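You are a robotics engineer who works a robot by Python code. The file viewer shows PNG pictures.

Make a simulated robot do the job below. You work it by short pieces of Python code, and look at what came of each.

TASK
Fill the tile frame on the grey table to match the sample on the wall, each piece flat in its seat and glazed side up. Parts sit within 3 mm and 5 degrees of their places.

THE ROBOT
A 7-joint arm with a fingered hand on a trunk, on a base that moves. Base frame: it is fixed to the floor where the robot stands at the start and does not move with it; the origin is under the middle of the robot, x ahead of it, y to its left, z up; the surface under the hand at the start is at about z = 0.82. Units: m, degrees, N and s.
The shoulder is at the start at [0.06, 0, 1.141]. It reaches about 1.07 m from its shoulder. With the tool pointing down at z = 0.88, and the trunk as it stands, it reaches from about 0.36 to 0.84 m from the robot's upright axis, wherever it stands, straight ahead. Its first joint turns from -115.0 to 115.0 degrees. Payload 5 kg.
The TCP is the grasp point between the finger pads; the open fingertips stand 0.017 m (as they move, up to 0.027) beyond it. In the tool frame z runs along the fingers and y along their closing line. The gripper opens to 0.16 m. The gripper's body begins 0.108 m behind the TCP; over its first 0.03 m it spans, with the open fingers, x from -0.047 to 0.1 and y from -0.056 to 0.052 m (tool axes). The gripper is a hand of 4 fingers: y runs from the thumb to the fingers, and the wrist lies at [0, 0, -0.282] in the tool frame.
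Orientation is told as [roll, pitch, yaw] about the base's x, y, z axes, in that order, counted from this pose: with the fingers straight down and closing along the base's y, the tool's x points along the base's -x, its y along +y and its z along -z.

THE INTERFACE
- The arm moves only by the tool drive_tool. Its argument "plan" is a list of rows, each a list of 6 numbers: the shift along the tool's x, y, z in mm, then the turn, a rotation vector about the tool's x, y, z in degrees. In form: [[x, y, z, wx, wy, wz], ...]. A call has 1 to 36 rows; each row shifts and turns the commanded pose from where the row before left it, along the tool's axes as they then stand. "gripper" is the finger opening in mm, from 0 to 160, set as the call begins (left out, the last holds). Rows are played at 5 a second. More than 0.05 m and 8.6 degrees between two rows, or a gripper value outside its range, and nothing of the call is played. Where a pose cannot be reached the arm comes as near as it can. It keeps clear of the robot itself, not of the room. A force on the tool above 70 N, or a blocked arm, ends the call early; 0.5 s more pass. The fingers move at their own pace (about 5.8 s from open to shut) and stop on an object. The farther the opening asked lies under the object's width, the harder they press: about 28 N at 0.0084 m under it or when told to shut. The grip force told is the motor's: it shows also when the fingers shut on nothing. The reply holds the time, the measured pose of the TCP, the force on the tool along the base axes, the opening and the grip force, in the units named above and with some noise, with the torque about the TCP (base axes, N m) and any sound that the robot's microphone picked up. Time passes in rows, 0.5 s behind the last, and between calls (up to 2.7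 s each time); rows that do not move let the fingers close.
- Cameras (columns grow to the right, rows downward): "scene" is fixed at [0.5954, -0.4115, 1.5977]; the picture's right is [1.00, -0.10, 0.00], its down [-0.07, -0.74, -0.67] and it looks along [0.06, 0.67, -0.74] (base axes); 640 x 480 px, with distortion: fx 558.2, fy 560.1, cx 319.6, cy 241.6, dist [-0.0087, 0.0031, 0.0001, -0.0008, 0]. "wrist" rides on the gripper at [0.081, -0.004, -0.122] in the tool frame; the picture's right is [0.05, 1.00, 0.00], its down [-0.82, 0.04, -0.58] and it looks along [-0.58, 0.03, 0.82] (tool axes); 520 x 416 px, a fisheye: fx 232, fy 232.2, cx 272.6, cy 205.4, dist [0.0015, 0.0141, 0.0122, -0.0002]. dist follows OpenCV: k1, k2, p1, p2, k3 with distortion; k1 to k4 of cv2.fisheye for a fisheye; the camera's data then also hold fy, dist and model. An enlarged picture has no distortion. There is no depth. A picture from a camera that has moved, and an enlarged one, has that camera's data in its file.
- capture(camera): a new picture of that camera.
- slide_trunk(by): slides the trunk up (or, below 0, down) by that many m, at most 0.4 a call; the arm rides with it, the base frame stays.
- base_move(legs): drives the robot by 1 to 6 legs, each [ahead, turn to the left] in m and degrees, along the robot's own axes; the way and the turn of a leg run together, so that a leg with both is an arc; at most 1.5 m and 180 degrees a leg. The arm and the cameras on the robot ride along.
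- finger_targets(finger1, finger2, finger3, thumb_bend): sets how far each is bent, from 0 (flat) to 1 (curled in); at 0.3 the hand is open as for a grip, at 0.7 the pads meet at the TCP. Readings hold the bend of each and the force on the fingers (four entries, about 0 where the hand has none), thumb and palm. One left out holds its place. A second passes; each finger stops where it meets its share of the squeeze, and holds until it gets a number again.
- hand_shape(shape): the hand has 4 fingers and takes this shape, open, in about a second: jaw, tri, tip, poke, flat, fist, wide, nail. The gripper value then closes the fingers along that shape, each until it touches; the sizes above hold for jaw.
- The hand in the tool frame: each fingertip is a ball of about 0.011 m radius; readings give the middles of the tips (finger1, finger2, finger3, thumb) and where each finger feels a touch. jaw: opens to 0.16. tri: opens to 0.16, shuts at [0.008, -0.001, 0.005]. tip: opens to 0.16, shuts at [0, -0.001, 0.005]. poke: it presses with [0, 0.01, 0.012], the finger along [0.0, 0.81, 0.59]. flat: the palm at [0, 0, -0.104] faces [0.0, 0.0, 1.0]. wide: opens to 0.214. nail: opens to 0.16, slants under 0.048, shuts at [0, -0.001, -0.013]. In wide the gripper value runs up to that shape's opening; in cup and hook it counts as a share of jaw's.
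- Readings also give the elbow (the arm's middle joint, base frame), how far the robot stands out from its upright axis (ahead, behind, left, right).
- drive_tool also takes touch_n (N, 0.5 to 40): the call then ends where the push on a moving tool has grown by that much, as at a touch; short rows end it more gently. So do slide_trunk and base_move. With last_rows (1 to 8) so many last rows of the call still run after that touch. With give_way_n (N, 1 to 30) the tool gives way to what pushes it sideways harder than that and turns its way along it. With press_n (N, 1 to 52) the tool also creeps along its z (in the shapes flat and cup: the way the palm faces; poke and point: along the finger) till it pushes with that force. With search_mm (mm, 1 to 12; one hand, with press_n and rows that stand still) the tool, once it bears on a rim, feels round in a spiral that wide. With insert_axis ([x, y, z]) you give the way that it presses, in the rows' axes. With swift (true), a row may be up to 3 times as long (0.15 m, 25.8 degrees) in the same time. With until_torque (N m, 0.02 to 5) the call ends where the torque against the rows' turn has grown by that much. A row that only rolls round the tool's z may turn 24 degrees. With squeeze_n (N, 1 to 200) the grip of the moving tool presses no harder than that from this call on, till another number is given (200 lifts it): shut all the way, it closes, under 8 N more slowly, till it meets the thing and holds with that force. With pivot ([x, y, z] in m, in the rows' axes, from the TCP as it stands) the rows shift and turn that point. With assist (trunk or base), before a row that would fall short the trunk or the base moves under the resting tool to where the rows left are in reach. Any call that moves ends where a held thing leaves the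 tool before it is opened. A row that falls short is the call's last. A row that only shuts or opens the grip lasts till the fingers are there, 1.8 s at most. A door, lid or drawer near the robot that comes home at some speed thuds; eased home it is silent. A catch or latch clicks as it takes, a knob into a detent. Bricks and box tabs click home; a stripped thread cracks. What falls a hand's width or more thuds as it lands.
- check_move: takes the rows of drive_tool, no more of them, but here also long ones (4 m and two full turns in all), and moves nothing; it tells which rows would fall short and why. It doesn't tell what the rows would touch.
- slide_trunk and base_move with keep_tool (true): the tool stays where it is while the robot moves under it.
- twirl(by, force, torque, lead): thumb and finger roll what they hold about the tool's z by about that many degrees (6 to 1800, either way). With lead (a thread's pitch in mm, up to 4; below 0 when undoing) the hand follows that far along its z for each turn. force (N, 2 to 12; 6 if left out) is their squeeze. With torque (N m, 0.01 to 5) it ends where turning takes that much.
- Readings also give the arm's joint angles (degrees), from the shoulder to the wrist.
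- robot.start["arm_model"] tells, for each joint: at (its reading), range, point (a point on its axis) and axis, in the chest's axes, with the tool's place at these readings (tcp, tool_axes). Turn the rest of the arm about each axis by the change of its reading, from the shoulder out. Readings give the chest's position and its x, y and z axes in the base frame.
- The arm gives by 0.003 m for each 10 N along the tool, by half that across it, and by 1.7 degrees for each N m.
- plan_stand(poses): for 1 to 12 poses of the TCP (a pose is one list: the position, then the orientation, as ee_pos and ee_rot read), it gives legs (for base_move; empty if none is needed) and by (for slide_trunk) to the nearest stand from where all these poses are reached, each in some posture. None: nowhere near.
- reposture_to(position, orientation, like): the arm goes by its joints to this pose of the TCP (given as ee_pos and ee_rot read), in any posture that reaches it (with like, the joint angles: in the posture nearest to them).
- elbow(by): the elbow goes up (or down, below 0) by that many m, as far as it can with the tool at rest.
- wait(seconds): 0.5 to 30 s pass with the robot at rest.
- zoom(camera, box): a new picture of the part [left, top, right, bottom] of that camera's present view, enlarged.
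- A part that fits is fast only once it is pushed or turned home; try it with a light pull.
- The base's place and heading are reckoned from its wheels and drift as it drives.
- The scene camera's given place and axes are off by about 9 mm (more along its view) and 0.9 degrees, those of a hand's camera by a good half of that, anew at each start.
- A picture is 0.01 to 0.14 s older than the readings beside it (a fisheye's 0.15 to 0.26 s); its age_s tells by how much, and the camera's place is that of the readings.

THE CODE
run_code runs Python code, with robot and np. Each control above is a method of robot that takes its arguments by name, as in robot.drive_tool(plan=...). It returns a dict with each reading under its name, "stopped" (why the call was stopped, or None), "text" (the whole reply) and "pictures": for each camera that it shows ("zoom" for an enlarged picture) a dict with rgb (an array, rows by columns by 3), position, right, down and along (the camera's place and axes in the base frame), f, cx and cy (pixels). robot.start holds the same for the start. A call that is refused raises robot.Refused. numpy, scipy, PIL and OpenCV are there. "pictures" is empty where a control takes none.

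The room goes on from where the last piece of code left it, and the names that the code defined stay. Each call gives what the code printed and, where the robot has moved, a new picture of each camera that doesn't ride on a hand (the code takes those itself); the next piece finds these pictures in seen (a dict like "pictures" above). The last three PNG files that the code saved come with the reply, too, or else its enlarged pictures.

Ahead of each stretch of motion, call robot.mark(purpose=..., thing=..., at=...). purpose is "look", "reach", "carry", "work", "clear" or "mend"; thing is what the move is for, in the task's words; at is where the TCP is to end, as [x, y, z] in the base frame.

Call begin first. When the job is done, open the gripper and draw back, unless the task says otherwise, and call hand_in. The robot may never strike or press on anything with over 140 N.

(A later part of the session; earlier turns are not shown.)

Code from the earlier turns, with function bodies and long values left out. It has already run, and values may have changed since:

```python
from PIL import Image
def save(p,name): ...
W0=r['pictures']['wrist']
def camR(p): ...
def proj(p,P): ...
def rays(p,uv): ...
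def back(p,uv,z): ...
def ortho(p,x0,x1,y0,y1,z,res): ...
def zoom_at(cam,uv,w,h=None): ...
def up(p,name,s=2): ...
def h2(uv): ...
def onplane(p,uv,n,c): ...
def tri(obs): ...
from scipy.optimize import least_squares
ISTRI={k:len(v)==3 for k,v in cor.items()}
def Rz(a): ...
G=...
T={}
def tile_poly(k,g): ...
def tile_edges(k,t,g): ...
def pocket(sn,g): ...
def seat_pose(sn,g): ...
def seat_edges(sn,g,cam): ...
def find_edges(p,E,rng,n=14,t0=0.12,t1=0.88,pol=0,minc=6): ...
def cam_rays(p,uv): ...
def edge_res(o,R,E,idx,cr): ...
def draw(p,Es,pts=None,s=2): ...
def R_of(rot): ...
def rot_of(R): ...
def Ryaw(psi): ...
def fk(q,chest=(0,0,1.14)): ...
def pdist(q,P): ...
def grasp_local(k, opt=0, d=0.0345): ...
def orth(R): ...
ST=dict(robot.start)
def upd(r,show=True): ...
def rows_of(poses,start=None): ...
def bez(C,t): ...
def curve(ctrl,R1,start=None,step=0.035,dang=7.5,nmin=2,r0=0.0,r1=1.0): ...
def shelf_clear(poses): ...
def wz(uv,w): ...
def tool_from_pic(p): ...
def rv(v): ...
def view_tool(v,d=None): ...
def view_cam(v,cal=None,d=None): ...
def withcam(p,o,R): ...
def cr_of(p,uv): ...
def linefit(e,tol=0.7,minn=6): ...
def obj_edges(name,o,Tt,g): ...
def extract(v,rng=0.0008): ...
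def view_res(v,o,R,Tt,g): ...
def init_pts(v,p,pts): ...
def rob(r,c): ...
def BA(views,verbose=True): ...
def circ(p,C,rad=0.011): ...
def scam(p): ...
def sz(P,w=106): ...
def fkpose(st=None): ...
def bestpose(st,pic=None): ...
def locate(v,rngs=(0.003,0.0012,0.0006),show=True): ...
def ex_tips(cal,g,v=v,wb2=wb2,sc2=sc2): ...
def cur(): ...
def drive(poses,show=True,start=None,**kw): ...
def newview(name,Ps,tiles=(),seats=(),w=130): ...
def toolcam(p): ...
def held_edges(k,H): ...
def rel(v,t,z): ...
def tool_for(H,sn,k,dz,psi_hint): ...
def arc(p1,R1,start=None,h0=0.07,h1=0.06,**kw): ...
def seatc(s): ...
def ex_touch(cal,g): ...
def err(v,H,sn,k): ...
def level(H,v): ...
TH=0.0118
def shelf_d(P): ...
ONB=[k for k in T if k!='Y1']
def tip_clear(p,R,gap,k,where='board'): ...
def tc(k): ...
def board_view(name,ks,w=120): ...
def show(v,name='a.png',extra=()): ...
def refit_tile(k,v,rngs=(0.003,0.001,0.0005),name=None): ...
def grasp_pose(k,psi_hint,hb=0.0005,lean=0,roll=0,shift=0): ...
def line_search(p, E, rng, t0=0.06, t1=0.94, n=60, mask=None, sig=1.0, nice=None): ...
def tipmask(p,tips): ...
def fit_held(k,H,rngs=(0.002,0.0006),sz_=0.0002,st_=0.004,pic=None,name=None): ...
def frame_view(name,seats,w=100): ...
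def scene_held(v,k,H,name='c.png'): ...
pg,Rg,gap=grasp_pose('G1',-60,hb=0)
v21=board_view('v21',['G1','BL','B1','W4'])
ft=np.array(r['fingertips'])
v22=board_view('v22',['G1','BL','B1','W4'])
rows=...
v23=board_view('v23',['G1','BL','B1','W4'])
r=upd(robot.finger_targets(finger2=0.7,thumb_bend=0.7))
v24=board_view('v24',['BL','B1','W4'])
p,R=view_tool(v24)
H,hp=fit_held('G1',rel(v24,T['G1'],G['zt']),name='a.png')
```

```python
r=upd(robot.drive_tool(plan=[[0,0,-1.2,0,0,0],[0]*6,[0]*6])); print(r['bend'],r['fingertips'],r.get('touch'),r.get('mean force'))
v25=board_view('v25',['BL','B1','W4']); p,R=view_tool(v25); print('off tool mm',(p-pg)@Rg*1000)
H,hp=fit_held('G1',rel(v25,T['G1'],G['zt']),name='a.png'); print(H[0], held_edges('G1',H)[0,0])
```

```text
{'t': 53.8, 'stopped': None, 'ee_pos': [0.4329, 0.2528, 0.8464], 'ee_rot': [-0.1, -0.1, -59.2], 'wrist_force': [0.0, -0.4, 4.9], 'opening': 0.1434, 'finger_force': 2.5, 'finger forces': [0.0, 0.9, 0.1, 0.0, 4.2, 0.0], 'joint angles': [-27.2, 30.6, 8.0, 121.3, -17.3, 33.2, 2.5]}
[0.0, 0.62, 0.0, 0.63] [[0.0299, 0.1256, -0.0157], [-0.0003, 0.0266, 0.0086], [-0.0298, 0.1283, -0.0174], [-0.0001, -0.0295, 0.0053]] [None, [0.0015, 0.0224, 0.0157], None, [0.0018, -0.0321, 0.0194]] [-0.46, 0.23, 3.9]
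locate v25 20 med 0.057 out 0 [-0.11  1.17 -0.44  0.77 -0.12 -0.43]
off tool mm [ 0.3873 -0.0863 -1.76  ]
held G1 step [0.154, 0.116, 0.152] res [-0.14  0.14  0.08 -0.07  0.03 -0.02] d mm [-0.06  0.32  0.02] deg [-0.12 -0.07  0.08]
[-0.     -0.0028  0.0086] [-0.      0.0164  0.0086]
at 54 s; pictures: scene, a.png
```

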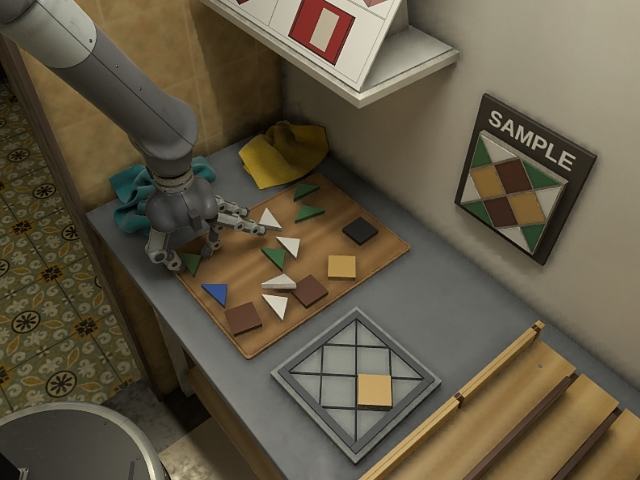

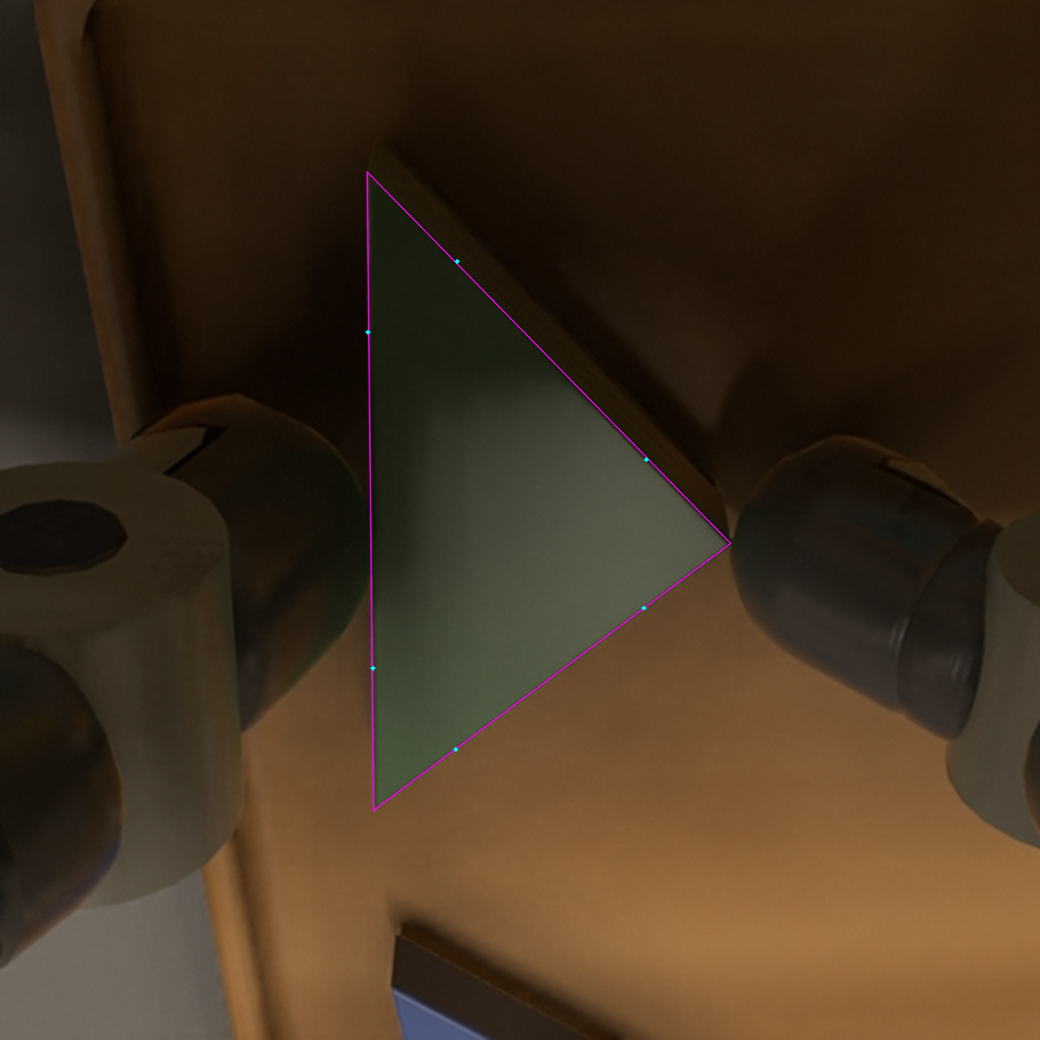

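```python
r=upd(robot.drive_tool(plan=[[0,0,-0.8,0,0,0]],squeeze_n=9)); print(r['bend'],r['fingertips'],r.get('touch'),r.get('mean force'))
r=upd(robot.finger_targets(finger2=0.7,thumb_bend=0.7)); print(r['bend'],r['fingertips'],r.get('touch'),r.get('mean force'))
v25=board_view('v25',['BL','B1','W4']); p,R=view_tool(v25); print('off tool mm',(p-pg)@Rg*1000)
H,hp=fit_held('G1',rel(v25,T['G1'],G['zt']),name='a.png'); print(H[0], held_edges('G1',H)[0,0])
```

```text
{'t': 54.8, 'stopped': 'stopped in row 1: the held thing left the tool; the commanded pose is now the measured one', 'ee_pos': [0.4323, 0.2529, 0.8481], 'ee_rot': [-0.2, -0.1, -59.1], 'wrist_force': [0.5, 0.0, 0.7], 'opening': 0.143, 'finger_force': 2.0, 'finger forces': [0.1, 1.9, 0.1, 0.0, 0.7, 0.0], 'joint angles': [-27.2, 30.6, 8.1, 121.2, -17.3, 33.6, 2.3]}
[0.0, 0.62, 0.0, 0.64] [[0.0299, 0.1256, -0.0157], [0.0001, 0.0259, 0.0076], [-0.0299, 0.1266, -0.0172], [0.0002, -0.0281, 0.0056]] [None, [0.0014, 0.0228, 0.0156], None, [0.0, -0.0168, 0.0091]] None
{'t': 55.7, 'stopped': None, 'ee_pos': [0.4313, 0.2537, 0.8487], 'ee_rot': [-0.1, -0.1, -59.1], 'wrist_force': [-0.9, 0.0, 4.2], 'opening': 0.1401, 'finger_force': 5.3, 'finger forces': [0.0, 6.6, 0.0, 0.0, 4.0, 0.1], 'joint angles': [-27.2, 30.4, 8.1, 121.3, -17.3, 33.6, 2.4]}
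[0.0, 0.61, 0.0, 0.66] [[0.0299, 0.1256, -0.0157], [0.0, 0.027, 0.0092], [-0.0299, 0.1266, -0.0172], [-0.0003, -0.0252, 0.0066]] [None, [0.0, 0.0208, 0.0144], None, [0.0003, -0.0148, 0.0088]] [-0.57, -0.48, 1.77]
locate v25 20 med 0.05 out 0 [-0.13  0.76 -0.62  1.15  0.48 -0.47]
off tool mm [ 0.6724 -0.8667 -3.3633]
held G1 step [0.164, 0.139, 0.154] res [-0.09  0.14  0.07 -0.01  0.09 -0.03] d mm [0.83 0.49 0.11] deg [-0.22 -0.01  0.24]
[-0.0002 -0.0011  0.0101] [-0.0001  0.0181  0.0101]
at 56 s; pictures: scene, a.png
```

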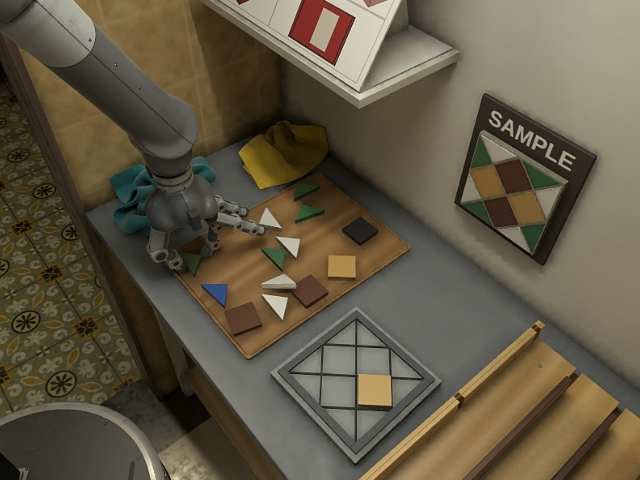

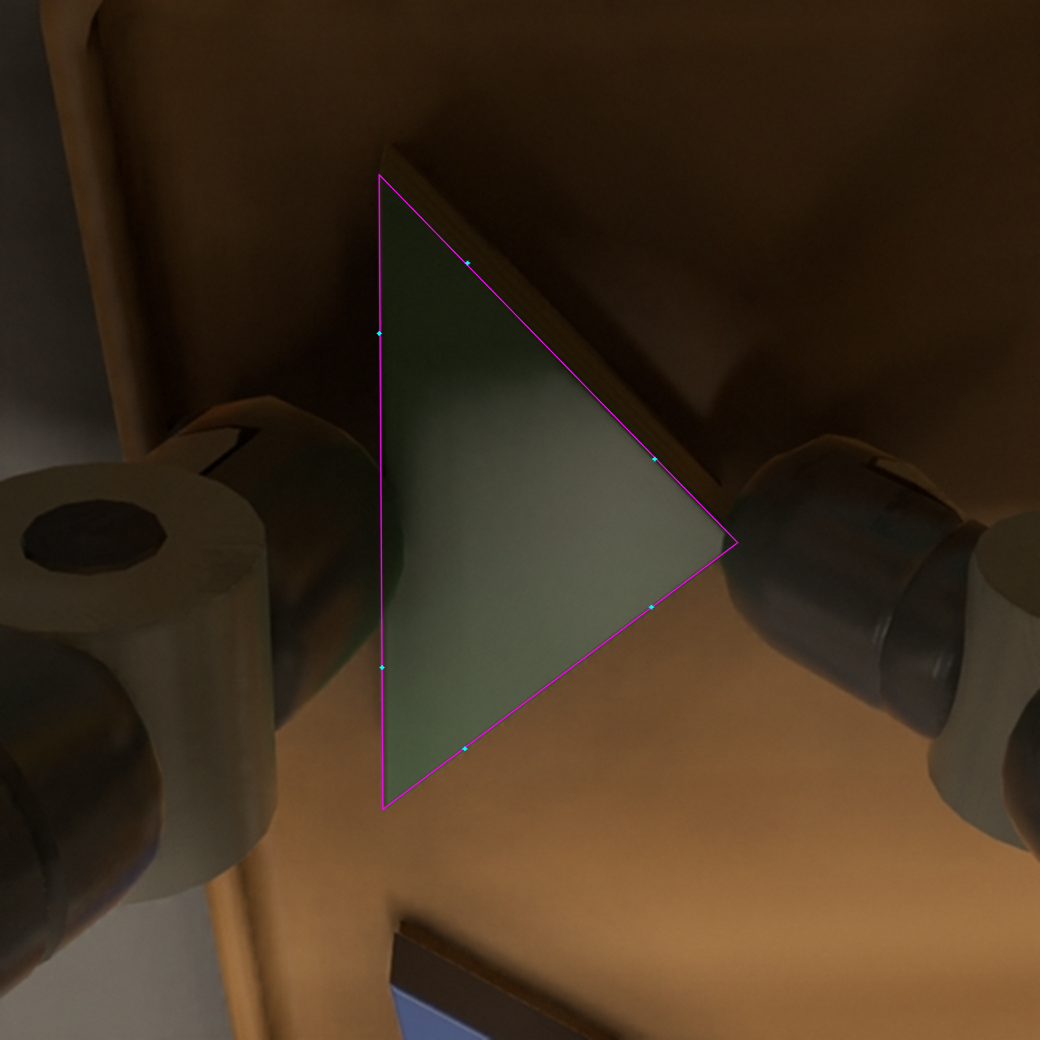

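```python
p1,R1=tool_for(H,'Sw','G1',0.005,-52)
robot.mark(purpose='carry',thing='green triangle tile',at=p1.tolist())
r=upd(robot.drive_tool(plan=[[0,0,-3,0,0,0],[0,0,-6,0,0,0],[0,0,-6,0,0,0],[0,0,-3,0,0,0]])); print(r['bend'],r['fingertips'],r.get('touch'))
H2,hp2=fit_held('G1',H,name='b.png',sz_=0.0006,st_=0.02)
```

```text
{'t': 57.0, 'stopped': None, 'ee_pos': [0.4331, 0.254, 0.8647], 'ee_rot': [-0.2, -0.1, -59.1], 'wrist_force': [0.5, 0.1, -0.3], 'opening': 0.1394, 'finger_force': 2.9, 'finger forces': [0.1, 3.0, 0.1, 0.0, 3.1, 0.0], 'joint angles': [-26.7, 28.4, 8.6, 121.1, -17.4, 36.3, 1.0]}
[0.0, 0.6, 0.0, 0.66] [[0.0299, 0.1256, -0.0157], [-0.0003, 0.0278, 0.0103], [-0.0299, 0.1266, -0.0172], [0.0, -0.0239, 0.0058]] [None, [0.0004, 0.0191, 0.0109], None, [-0.0001, -0.0139, 0.0092]]
held G1 step [0.155, 0.175, 0.155] res [-0.04 -0.01 -0.07  0.01  0.05 -0.1 ] d mm [ 1.1  -0.1  -0.85] deg [-0.55  2.29 -0.1 ]
at 57 s; pictures: scene, b.png
```

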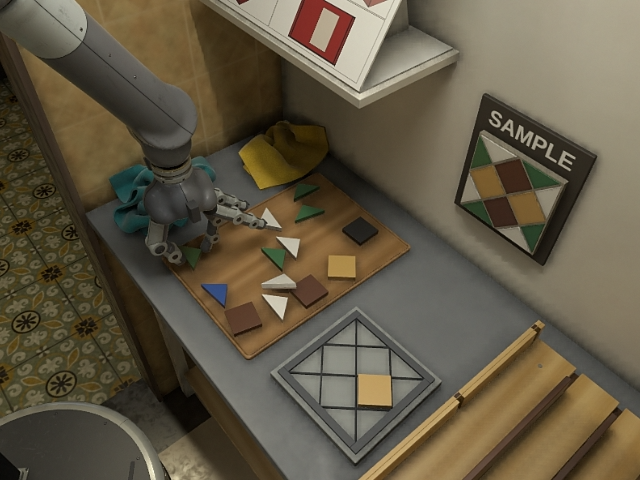

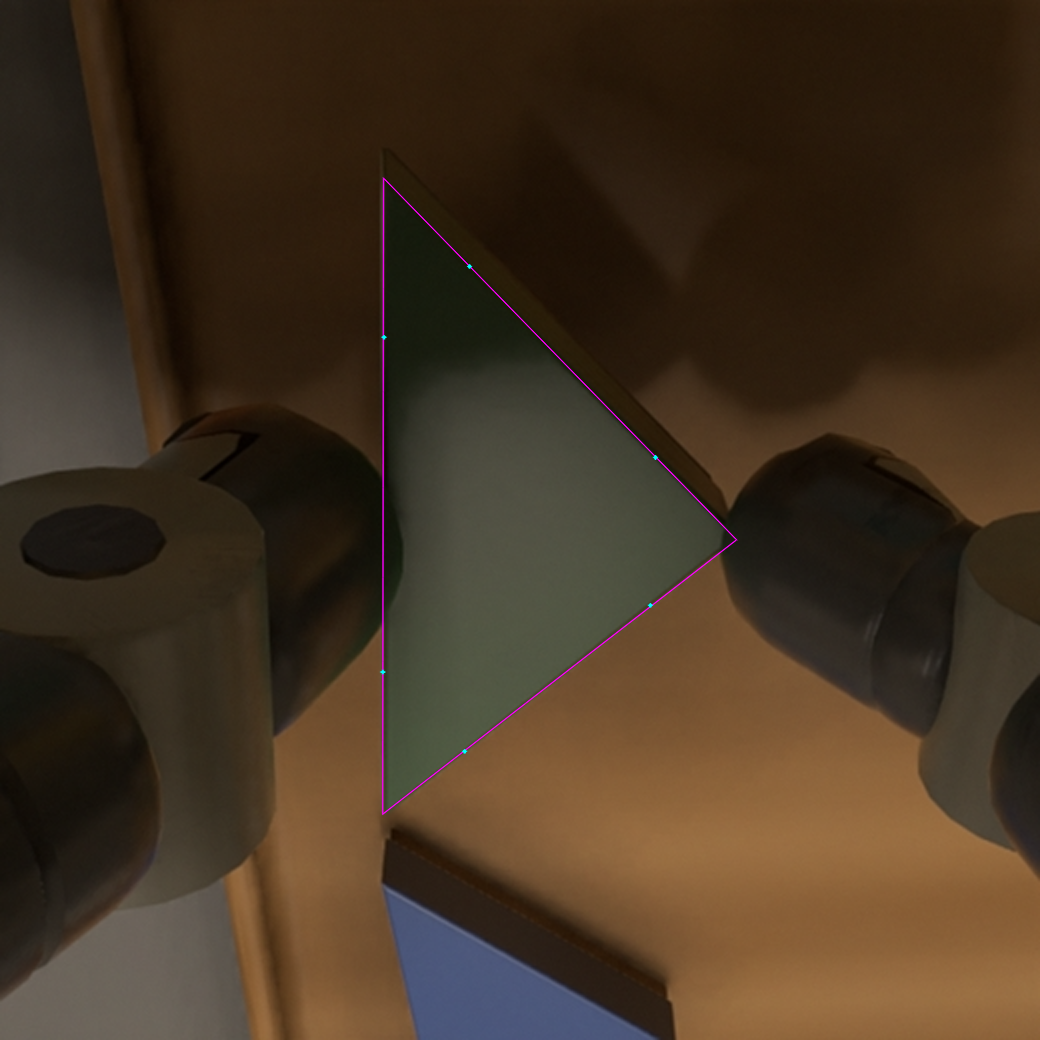

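```python
ONB.remove('G1')
def hand_spheres(ft):
    ft=np.array(ft); S=[]
    def cap(a,b,r_):
        for t in np.linspace(0,1,6): S.append([*(np.array(a)*(1-t)+np.array(b)*t),r_])
    th=ft[3]; j1=th+[0,-0.010,-0.024]; j2=np.array([0,th[1]*0.5-0.046,-0.055]); cap(th,j1,0.015); cap(j1,j2,0.018); cap(j2,[0,-0.042,-0.11],0.019)
    f=ft[1]; j1=f+[0,0.016,-0.019]; j2=np.array([0,f[1]*0.5+0.044,-0.053]); cap(f,j1,0.012); cap(j1,j2,0.016); cap(j2,[0,0.042,-0.11],0.016)
    for i in(0,2): cap(ft[i],[ft[i][0],0.042,-0.11],0.015)
    S+=[[0,0,-0.135,0.05],[0,-0.03,-0.125,0.03],[0.03,0.03,-0.125,0.027],[-0.03,0.03,-0.125,0.027],[-0.055,0,-0.125,0.02],[0.088,-0.004,-0.133,0.018],[0.06,0,-0.13,0.012]]
    cap([0,0,-0.17],[0,0,-0.28],0.05)
    return np.array(S)
def handmask(p,v):
    tp,tR=view_tool(v); S=hand_spheres(v['st']['fingertips']); C=S[:,:3]@tR.T+tp
    return lambda q: (np.linalg.norm(np.cross(rays(p,q)[:,None],(C-p['position'])[None]),axis=2)>S[:,3]).all(1)
def fit_both(k,H,v,rngs=(0.0015,0.0006),sz_=0.0005,st_=0.02,name='b.png'):
    tp,tR=view_tool(v); pw=toolcam({**wz(proj(toolcam(W0),H[0])[0],130)}); psn=scam(sz(tp+tR@H[0],100)); x=np.zeros(6)
    mk=lambda x:(H[0]+H[1]@x[:3],H[1]@rv(x[3:])); wd=lambda Hh:(tp+tR@Hh[0],tR@Hh[1])
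    for rng in rngs:
        e,sc=line_search(pw,held_edges(k,mk(x)),rng,mask=tipmask(pw,ST['fingertips'])); e2,sc2=line_search(psn,held_edges(k,wd(mk(x))),min(rng,0.001),mask=handmask(psn,v),sig=0.8)
        def f(x):
            o=[edge_res(pw['position'],camR(pw),held_edges(k,mk(x)),e[:,0].astype(int),cr_of(pw,e[:,1:]))-0.05]
            if len(e2): o.append(edge_res(psn['position'],camR(psn),held_edges(k,wd(mk(x))),e2[:,0].astype(int),cr_of(psn,e2[:,1:]))*0.7)
            return np.r_[rob(np.concatenate(o)/0.08,2.5),x/[0.004,0.004,sz_,st_,st_,0.1]]
        s=least_squares(f,x,x_scale=1e-3); x=s.x
    print('both',k,sc,sc2,'res',np.round(s.fun[:-6]*0.08,2),'d mm',np.round(x[:3]*1000,2),'deg',np.round(np.degrees(x[3:]),2))
    g=lambda im:(255*(im/255.)**0.7).astype(np.uint8)
    Image.fromarray(np.hstack([g(draw(pw,[held_edges(k,mk(x))],e))[90:950,90:950],g(draw(psn,[held_edges(k,wd(mk(x)))],e2))[50:910,210:1070]])).save(name)
    return mk(x)
p1,R1=tool_for(H2,'Sw','G1',0.011,-52); ps=arc(p1,R1,None,h0=0.01,h1=0.012,step=0.028); print(len(ps),rot_of(R1))
r=drive(ps); print(r['bend'],r['fingertips'],r.get('touch'))
if not r['stopped']:
    v26=frame_view('v26',['W','Ws','Wn','Se','Nw']); show(v26)
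    H3=fit_both('G1',H2,v26); err(v26,H3,'Sw','G1')
```

```text
16 [  2.1483   0.7245 -52.3627]
{'t': 60.6, 'stopped': None, 'ee_pos': [0.6283, -0.006, 0.8691], 'ee_rot': [2.0, 0.5, -52.7], 'wrist_force': [-0.4, -0.8, -0.2], 'opening': 0.1395, 'finger_force': 3.2, 'finger forces': [0.1, 3.0, 0.0, 0.0, 2.9, 0.1], 'joint angles': [8.9, 38.9, 9.6, 99.9, -18.9, 47.0, -46.0]}
[0.0, 0.6, 0.0, 0.66] [[0.0299, 0.1256, -0.0157], [-0.0003, 0.0278, 0.0103], [-0.0299, 0.1266, -0.0172], [0.0, -0.0239, 0.0058]] [None, [0.0003, 0.0189, 0.011], None, [0.0001, -0.0138, 0.0092]]
locate v26 62 med 0.025 out 0 [-1.37  1.24  0.41 -0.04  0.67  0.09]
both G1 [0.077, 0.207, 0.091] [0.145, 0.077, 0.093] res [ 0.02  0.06  0.26  0.27 -0.   -0.03 -0.04  0.07 -0.11  0.03  0.09  0.12] d mm [ 0.21 -0.04 -0.48] deg [0.33 1.94 0.21]
tile vs seat: xy mm [-1.3   1.19] height 11.36 yaw -0.14 tilt [1.64 1.11] clear 0.8
at 61 s; pictures: scene, a.png, b.png
```

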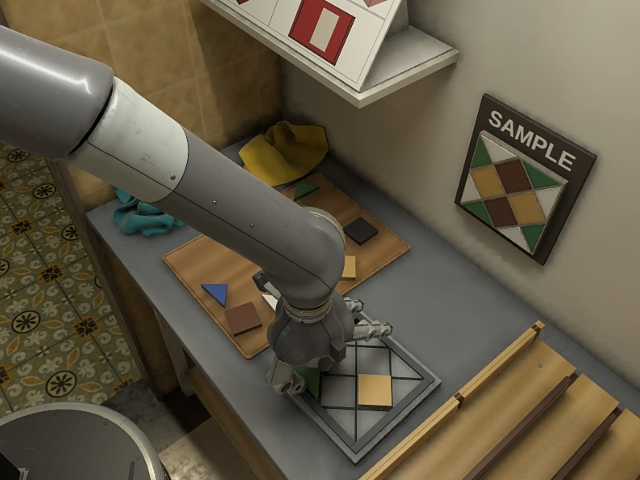

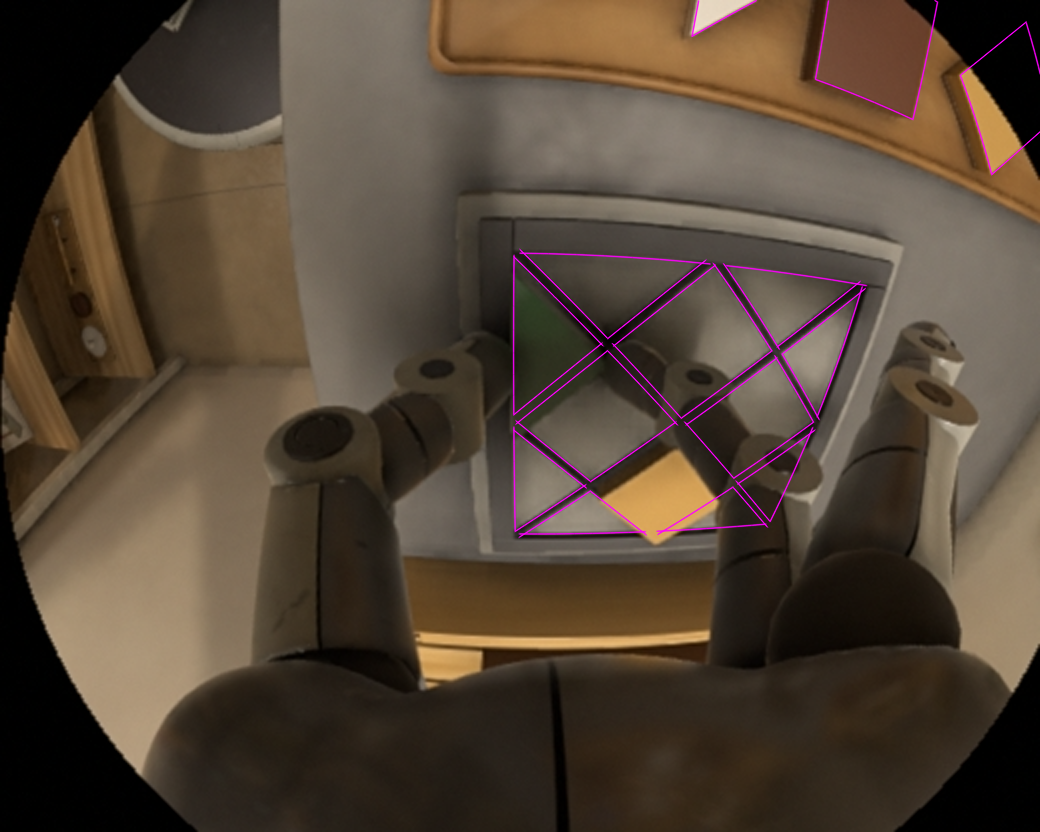

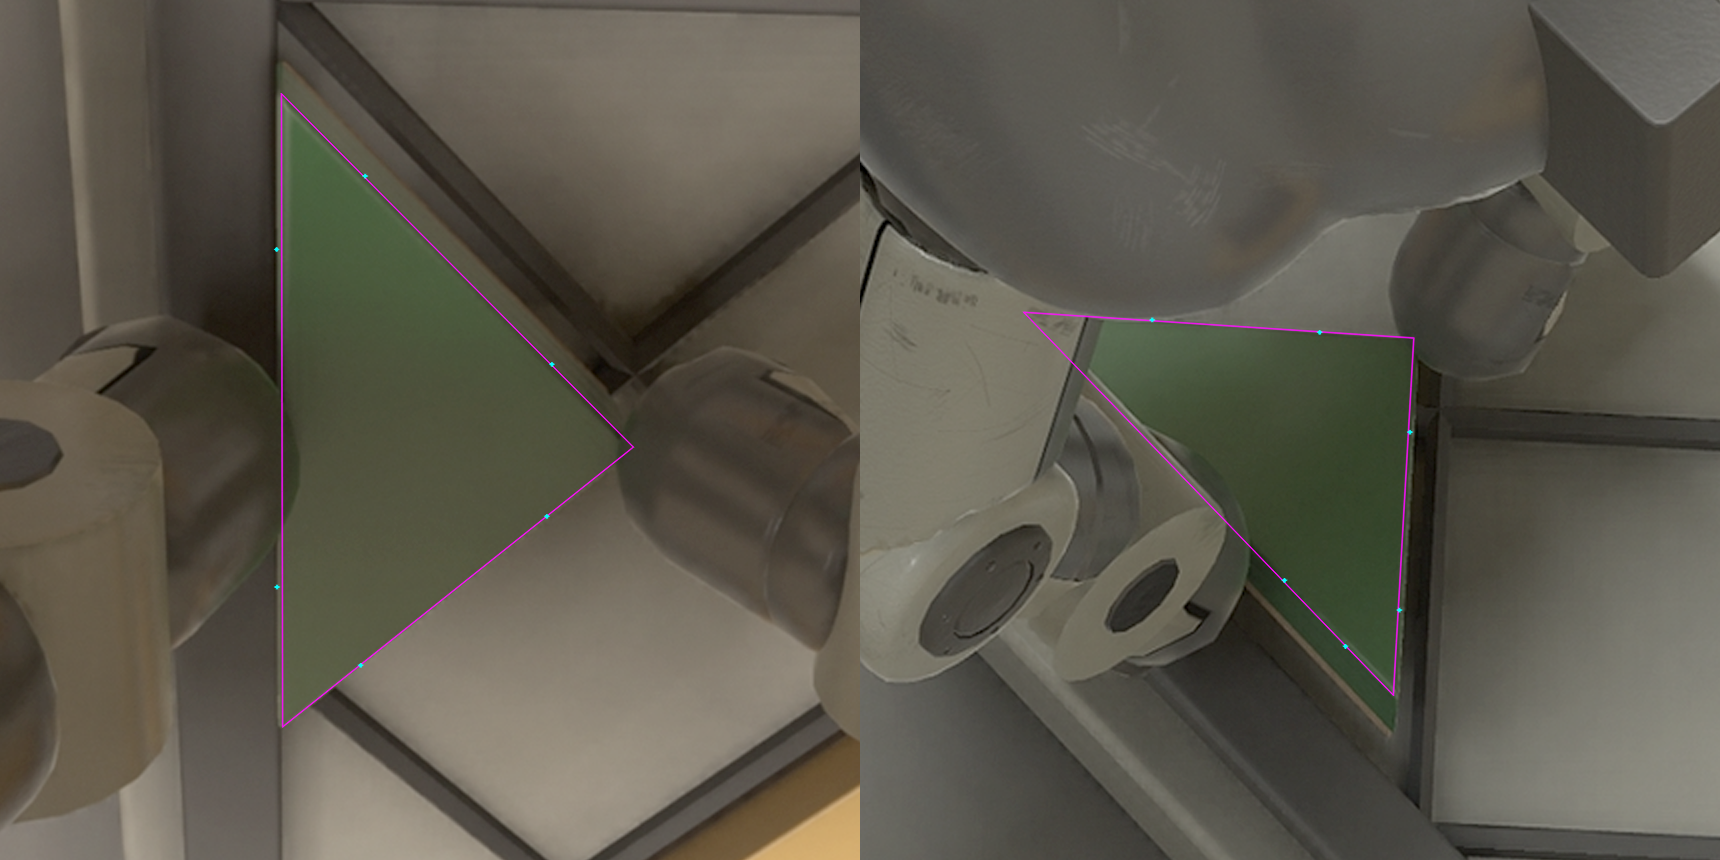

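```python
def aim(v,H,sn,k,dz,level=0.0,off=(0,0)):
    p,R=view_tool(v); Rt=R@H[1]; sp,_=seat_pose(sn,G)
    a=np.degrees(np.arctan2(Rt[1,0],Rt[0,0])-sp[2]); a=(a+180)%360-180 if ISTRI[k] else (a+45)%90-45
    Rn=Rz(-np.radians(a))@rv(np.cross(Rt[:,2],[0,0,1])*level)@R
    return np.array([sp[0]+off[0],sp[1]+off[1],G['fz']+dz])-Rn@(H[0]-H[1][:,2]*TH),Rn
r=drive([aim(v26,H3,'Sw','G1',dz) for dz in(0.009,0.0065,0.005,0.004,0.0033)],start=view_tool(v26),touch_n=2); print(r['bend'],r['fingertips'],r.get('touch'))
v27=frame_view('v27',['W','Ws','Wn','Se','Nw']); H4=fit_both('G1',H3,v27,rngs=(0.0008,0.0004)); err(v27,H4,'Sw','G1')
```

```text
{'t': 62.3, 'stopped': "stopped in row 5: the force on the tool changed by as much as was asked; the commanded pose now lies on the row's line, as far along as the tool got", 'ee_pos': [0.6304, -0.0072, 0.8613], 'ee_rot': [2.2, 0.5, -52.2], 'wrist_force': [0.2, 0.2, 0.8], 'opening': 0.1395, 'finger_force': 3.8, 'finger forces': [0.1, 4.2, 0.0, 0.1, 3.2, 0.1], 'joint angles': [9.0, 39.8, 9.6, 99.7, -18.9, 46.1, -46.2]}
[0.0, 0.6, 0.0, 0.66] [[0.0299, 0.1256, -0.0157], [-0.0003, 0.0278, 0.0103], [-0.0299, 0.1266, -0.0172], [0.0, -0.0239, 0.0058]] [None, [-0.0014, 0.0209, 0.0133], None, [0.0, -0.0135, 0.0096]]
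locate v27 62 med 0.022 out 0 [-0.4   0.45 -0.71 -0.33  0.24 -0.19]
both G1 [0.075, 0.316, 0.069] [0.088, 0.088, 0.37] res [-0.13  0.1   0.09  0.23 -0.1  -0.01  0.11 -0.01 -0.16 -0.06  0.1   0.15] d mm [-0.24  0.21  0.87] deg [ 0.69 -1.24  0.31]
tile vs seat: xy mm [ 0.89 -0.32] height 3.6 yaw 0.64 tilt [ 0.95 -0.17] clear 0.8
at 62 s; pictures: scene, b.png
```

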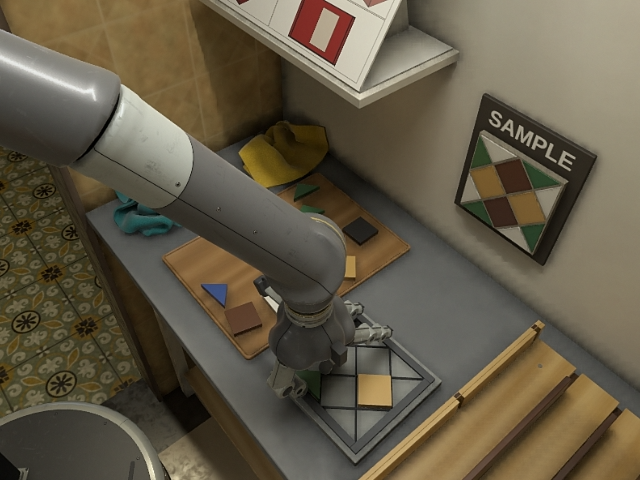

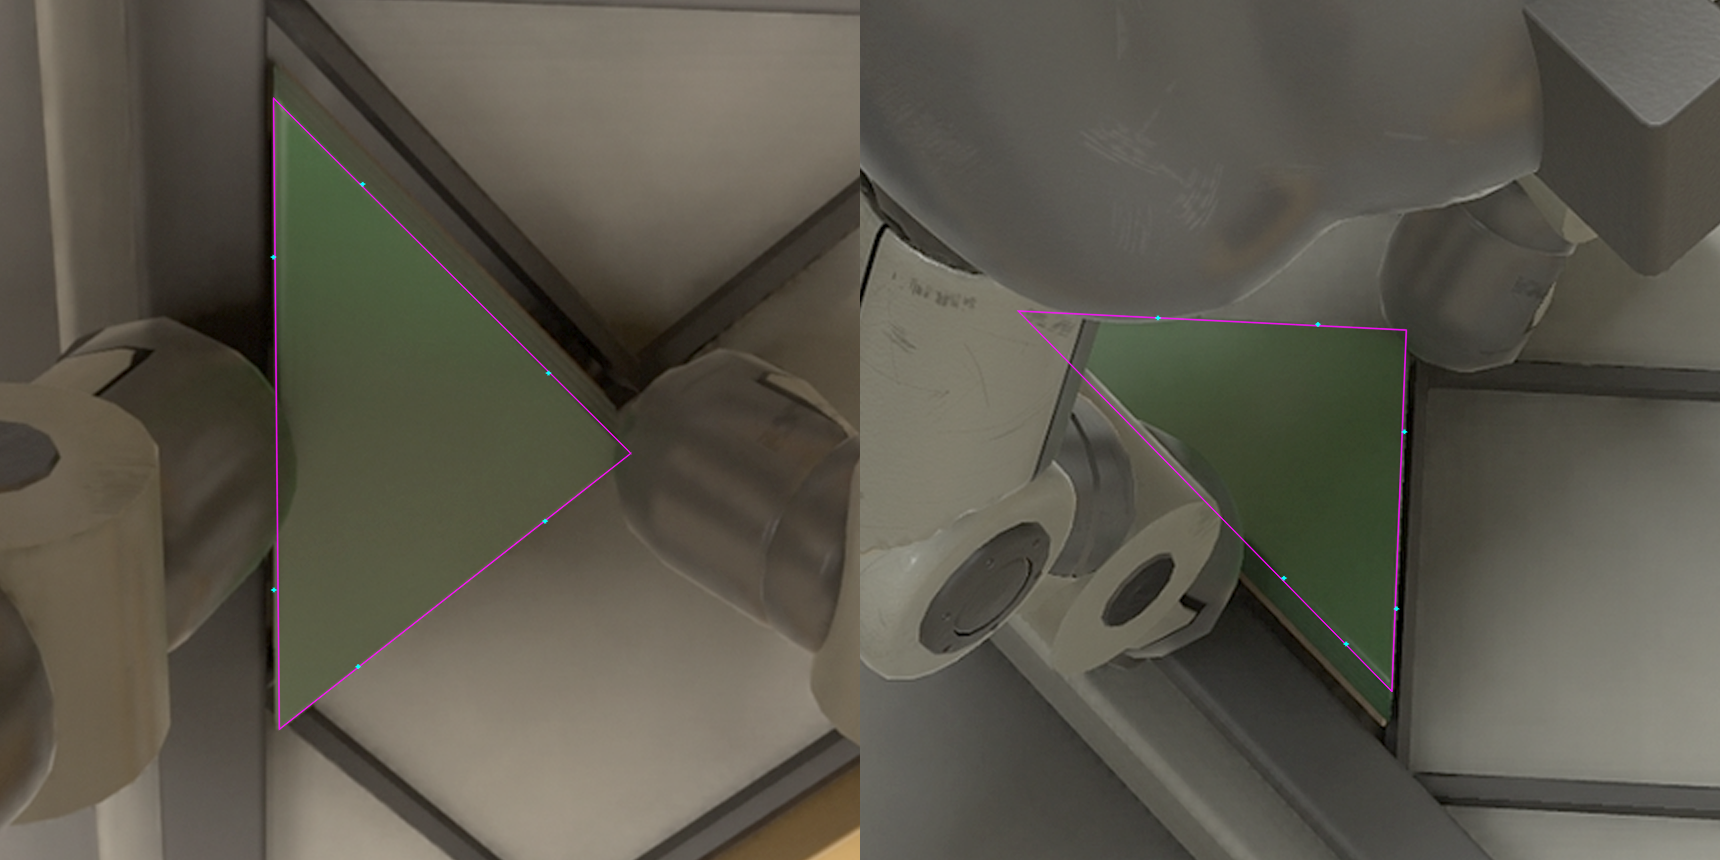

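```python
r=drive([aim(v27,H4,'Sw','G1',0.0038)],start=view_tool(v27)); print(r.get('touch'))
v28=frame_view('v28',['W','Ws','Wn','Se','Nw']); H5=fit_both('G1',H4,v28,rngs=(0.0008,0.0004)); err(v28,H5,'Sw','G1'); print((view_tool(v28)[0]-view_tool(v27)[0])*1000)
```

```text
{'t': 62.8, 'stopped': None, 'ee_pos': [0.631, -0.0086, 0.8613], 'ee_rot': [2.2, 0.5, -52.7], 'wrist_force': [-0.8, 0.4, 1.3], 'opening': 0.1395, 'finger_force': 3.9, 'finger forces': [0.0, 4.3, 0.0, 0.0, 3.3, 0.0], 'joint angles': [9.0, 39.7, 9.5, 99.9, -18.8, 46.0, -45.8]}
[None, [0.0001, 0.0216, 0.0136], None, [-0.0006, -0.0143, 0.0093]]
locate v28 62 med 0.027 out 0 [-0.91  0.5  -0.43  0.19 -0.34 -0.11]
both G1 [0.072, 0.243, 0.069] [0.09, 0.099, 0.078] res [-0.13  0.13  0.1   0.2  -0.09 -0.03  0.    0.04 -0.17 -0.15  0.09  0.13] d mm [0.08 0.19 0.56] deg [-0.19  0.91 -0.04]
tile vs seat: xy mm [-0.49 -1.03] height 4.29 yaw 0.13 tilt [1.57 0.51] clear 0.8
[-1.2106 -0.7785  0.127 ]
at 63 s; pictures: scene, b.png
```

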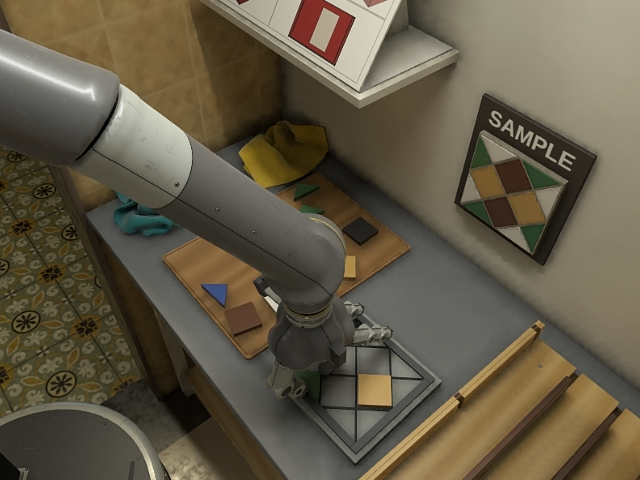

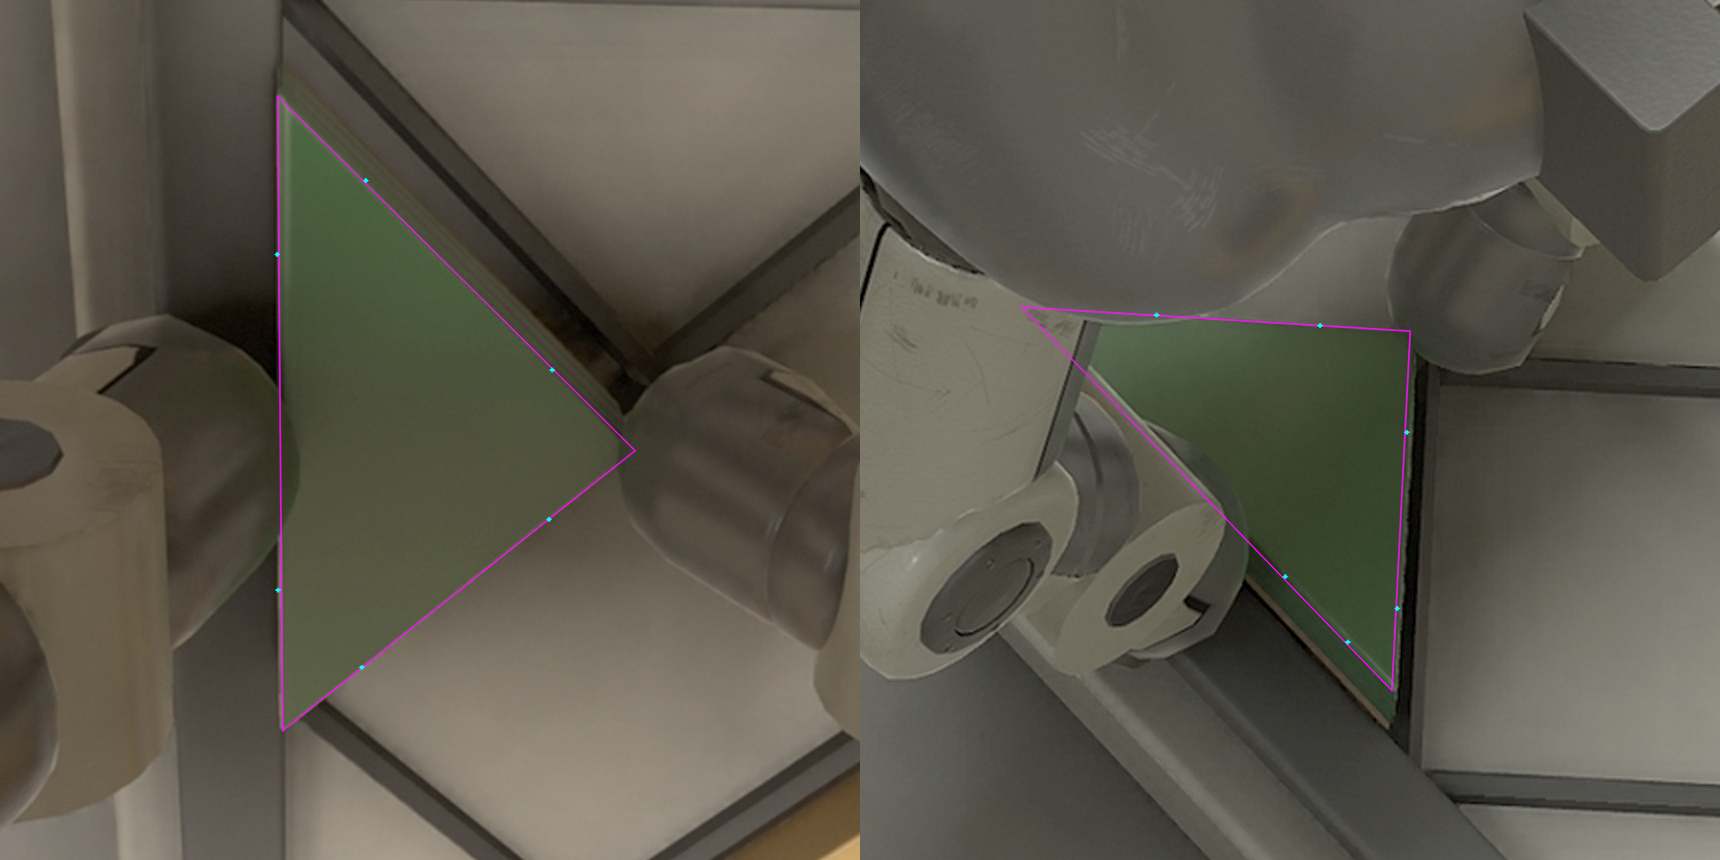

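```python
def shift(d,n=1,**kw):
    R=cur()[1]; return upd(robot.drive_tool(plan=[[*map(float,R.T@np.array(d)/n),0,0,0]]*n,**kw))
r=shift([0.4,0.85,0.2])
v29=frame_view('v29',['W','Ws','Wn','Se','Nw']); H6=fit_both('G1',H4,v29,rngs=(0.0008,0.0004)); err(v29,H6,'Sw','G1'); print((view_tool(v29)[0]-view_tool(v28)[0])*1000)
```

```text
{'t': 63.3, 'stopped': None, 'ee_pos': [0.629, -0.0071, 0.8616], 'ee_rot': [2.2, 0.4, -52.7], 'wrist_force': [-0.2, -0.1, 0.5], 'opening': 0.1394, 'finger_force': 3.8, 'finger forces': [0.1, 3.9, 0.0, 0.0, 3.3, 0.0], 'joint angles': [8.9, 39.7, 9.5, 99.9, -18.8, 46.0, -45.7]}
locate v29 62 med 0.02 out 0 [ 0.02 -0.32 -0.57 -0.63 -0.07 -0.38]
both G1 [0.07, 0.173, 0.068] [0.087, 0.101, 0.382] res [-0.17  0.12  0.1   0.11 -0.1  -0.03  0.    0.08 -0.16 -0.1   0.19  0.2 ] d mm [0.06 0.3  0.62] deg [1.16 0.75 0.17]
tile vs seat: xy mm [-0.08 -0.3 ] height 4.31 yaw 0.34 tilt [ 2.29 -0.6 ] clear 0.8
[ 0.6484  0.4371 -0.0539]
at 63 s; pictures: scene, b.png
```

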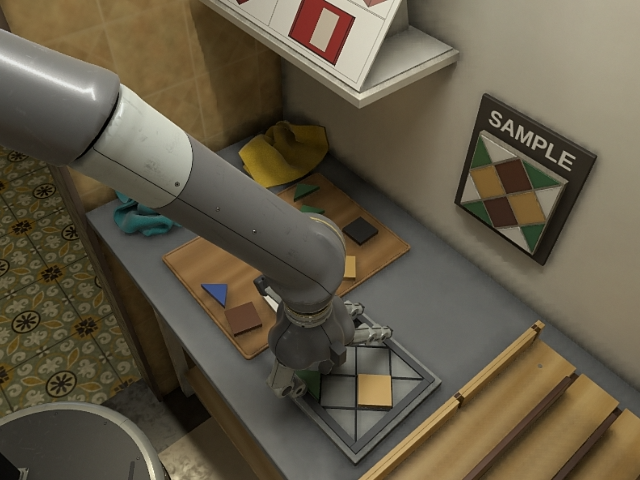

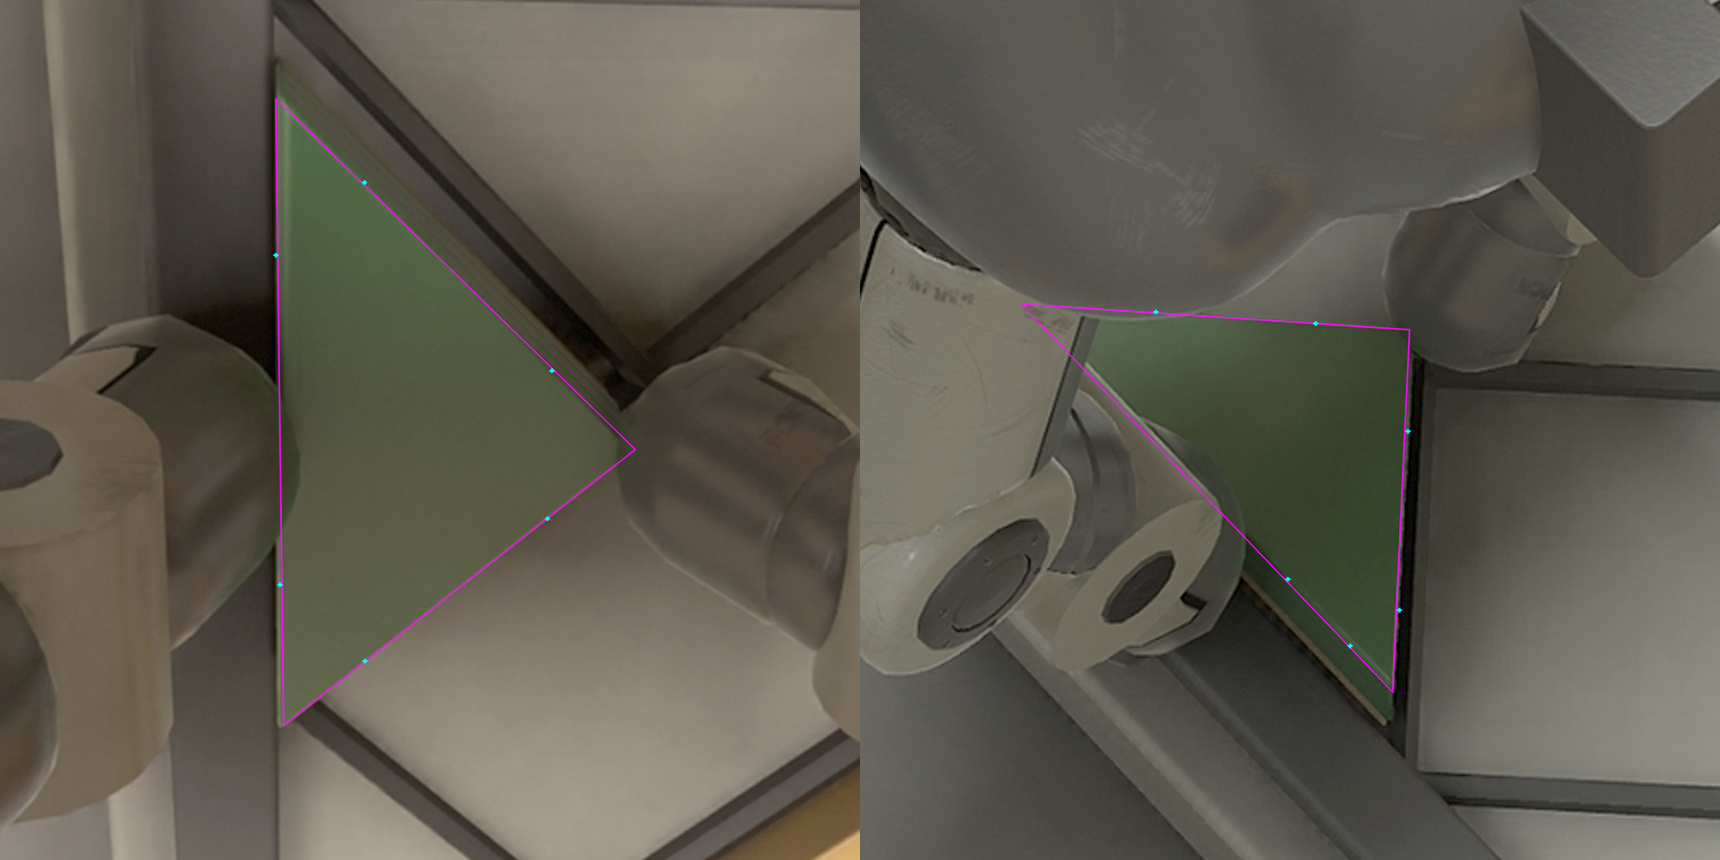

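```python
robot.mark(purpose='clear',thing='green triangle tile',at=(cur()[0]+[0,0,0.03]).tolist())
r=upd(robot.finger_targets(finger2=0.575,thumb_bend=0.59)); print(r['bend'],r['fingertips'],r.get('touch'),r['text'].splitlines()[-1])
def check(v,sn,k,name='b.png'):
    Hs=rel(v,seat_pose(sn,G)[0],G['fz']+TH); Hf=fit_both(k,Hs,v,rngs=(0.0018,0.0006),sz_=0.001,st_=0.03,name=name); err(v,Hf,sn,k); return Hf
v30=frame_view('v30',['W','Ws','Wn','Se','Nw']); check(v30,'Sw','G1');
```

```text
{'t': 64.6, 'stopped': None, 'ee_pos': [0.629, -0.0071, 0.8615], 'ee_rot': [2.2, 0.5, -52.7], 'wrist_force': [0.1, 0.1, 0.5], 'opening': 0.1483, 'finger_force': 0.0, 'finger forces': [0.0, 0.0, 0.1, 0.1, 0.1, 0.0], 'joint angles': [8.9, 39.7, 9.5, 99.9, -18.8, 46.0, -45.7]}
[0.0, 0.57, 0.0, 0.59] [[0.0299, 0.1256, -0.0157], [0.0005, 0.0364, 0.0086], [-0.0299, 0.1266, -0.0172], [-0.0003, -0.0334, 0.004]] None chest axes: [[1.0, 0.0, 0.0], [0.0, 1.0, 0.0], [0.0, 0.0, 1.0]]
locate v30 60 med 0.02 out 1 [ 0.12  0.71 -0.6  -0.78 -0.01 -0.37]
both G1 [0.075, 0.337, 0.06] [0.13, 0.122, 0.51] res [-0.03  0.09  0.14  0.1  -0.05 -0.01  0.04 -0.01 -0.05 -0.09  0.24  0.21] d mm [ 0.37 -0.19 -0.02] deg [ 0.7  0.2 -0.8]
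tile vs seat: xy mm [0.29 0.17] height -0.02 yaw -0.8 tilt [ 0.59 -0.44] clear 0.8
at 65 s; pictures: scene, b.png
```

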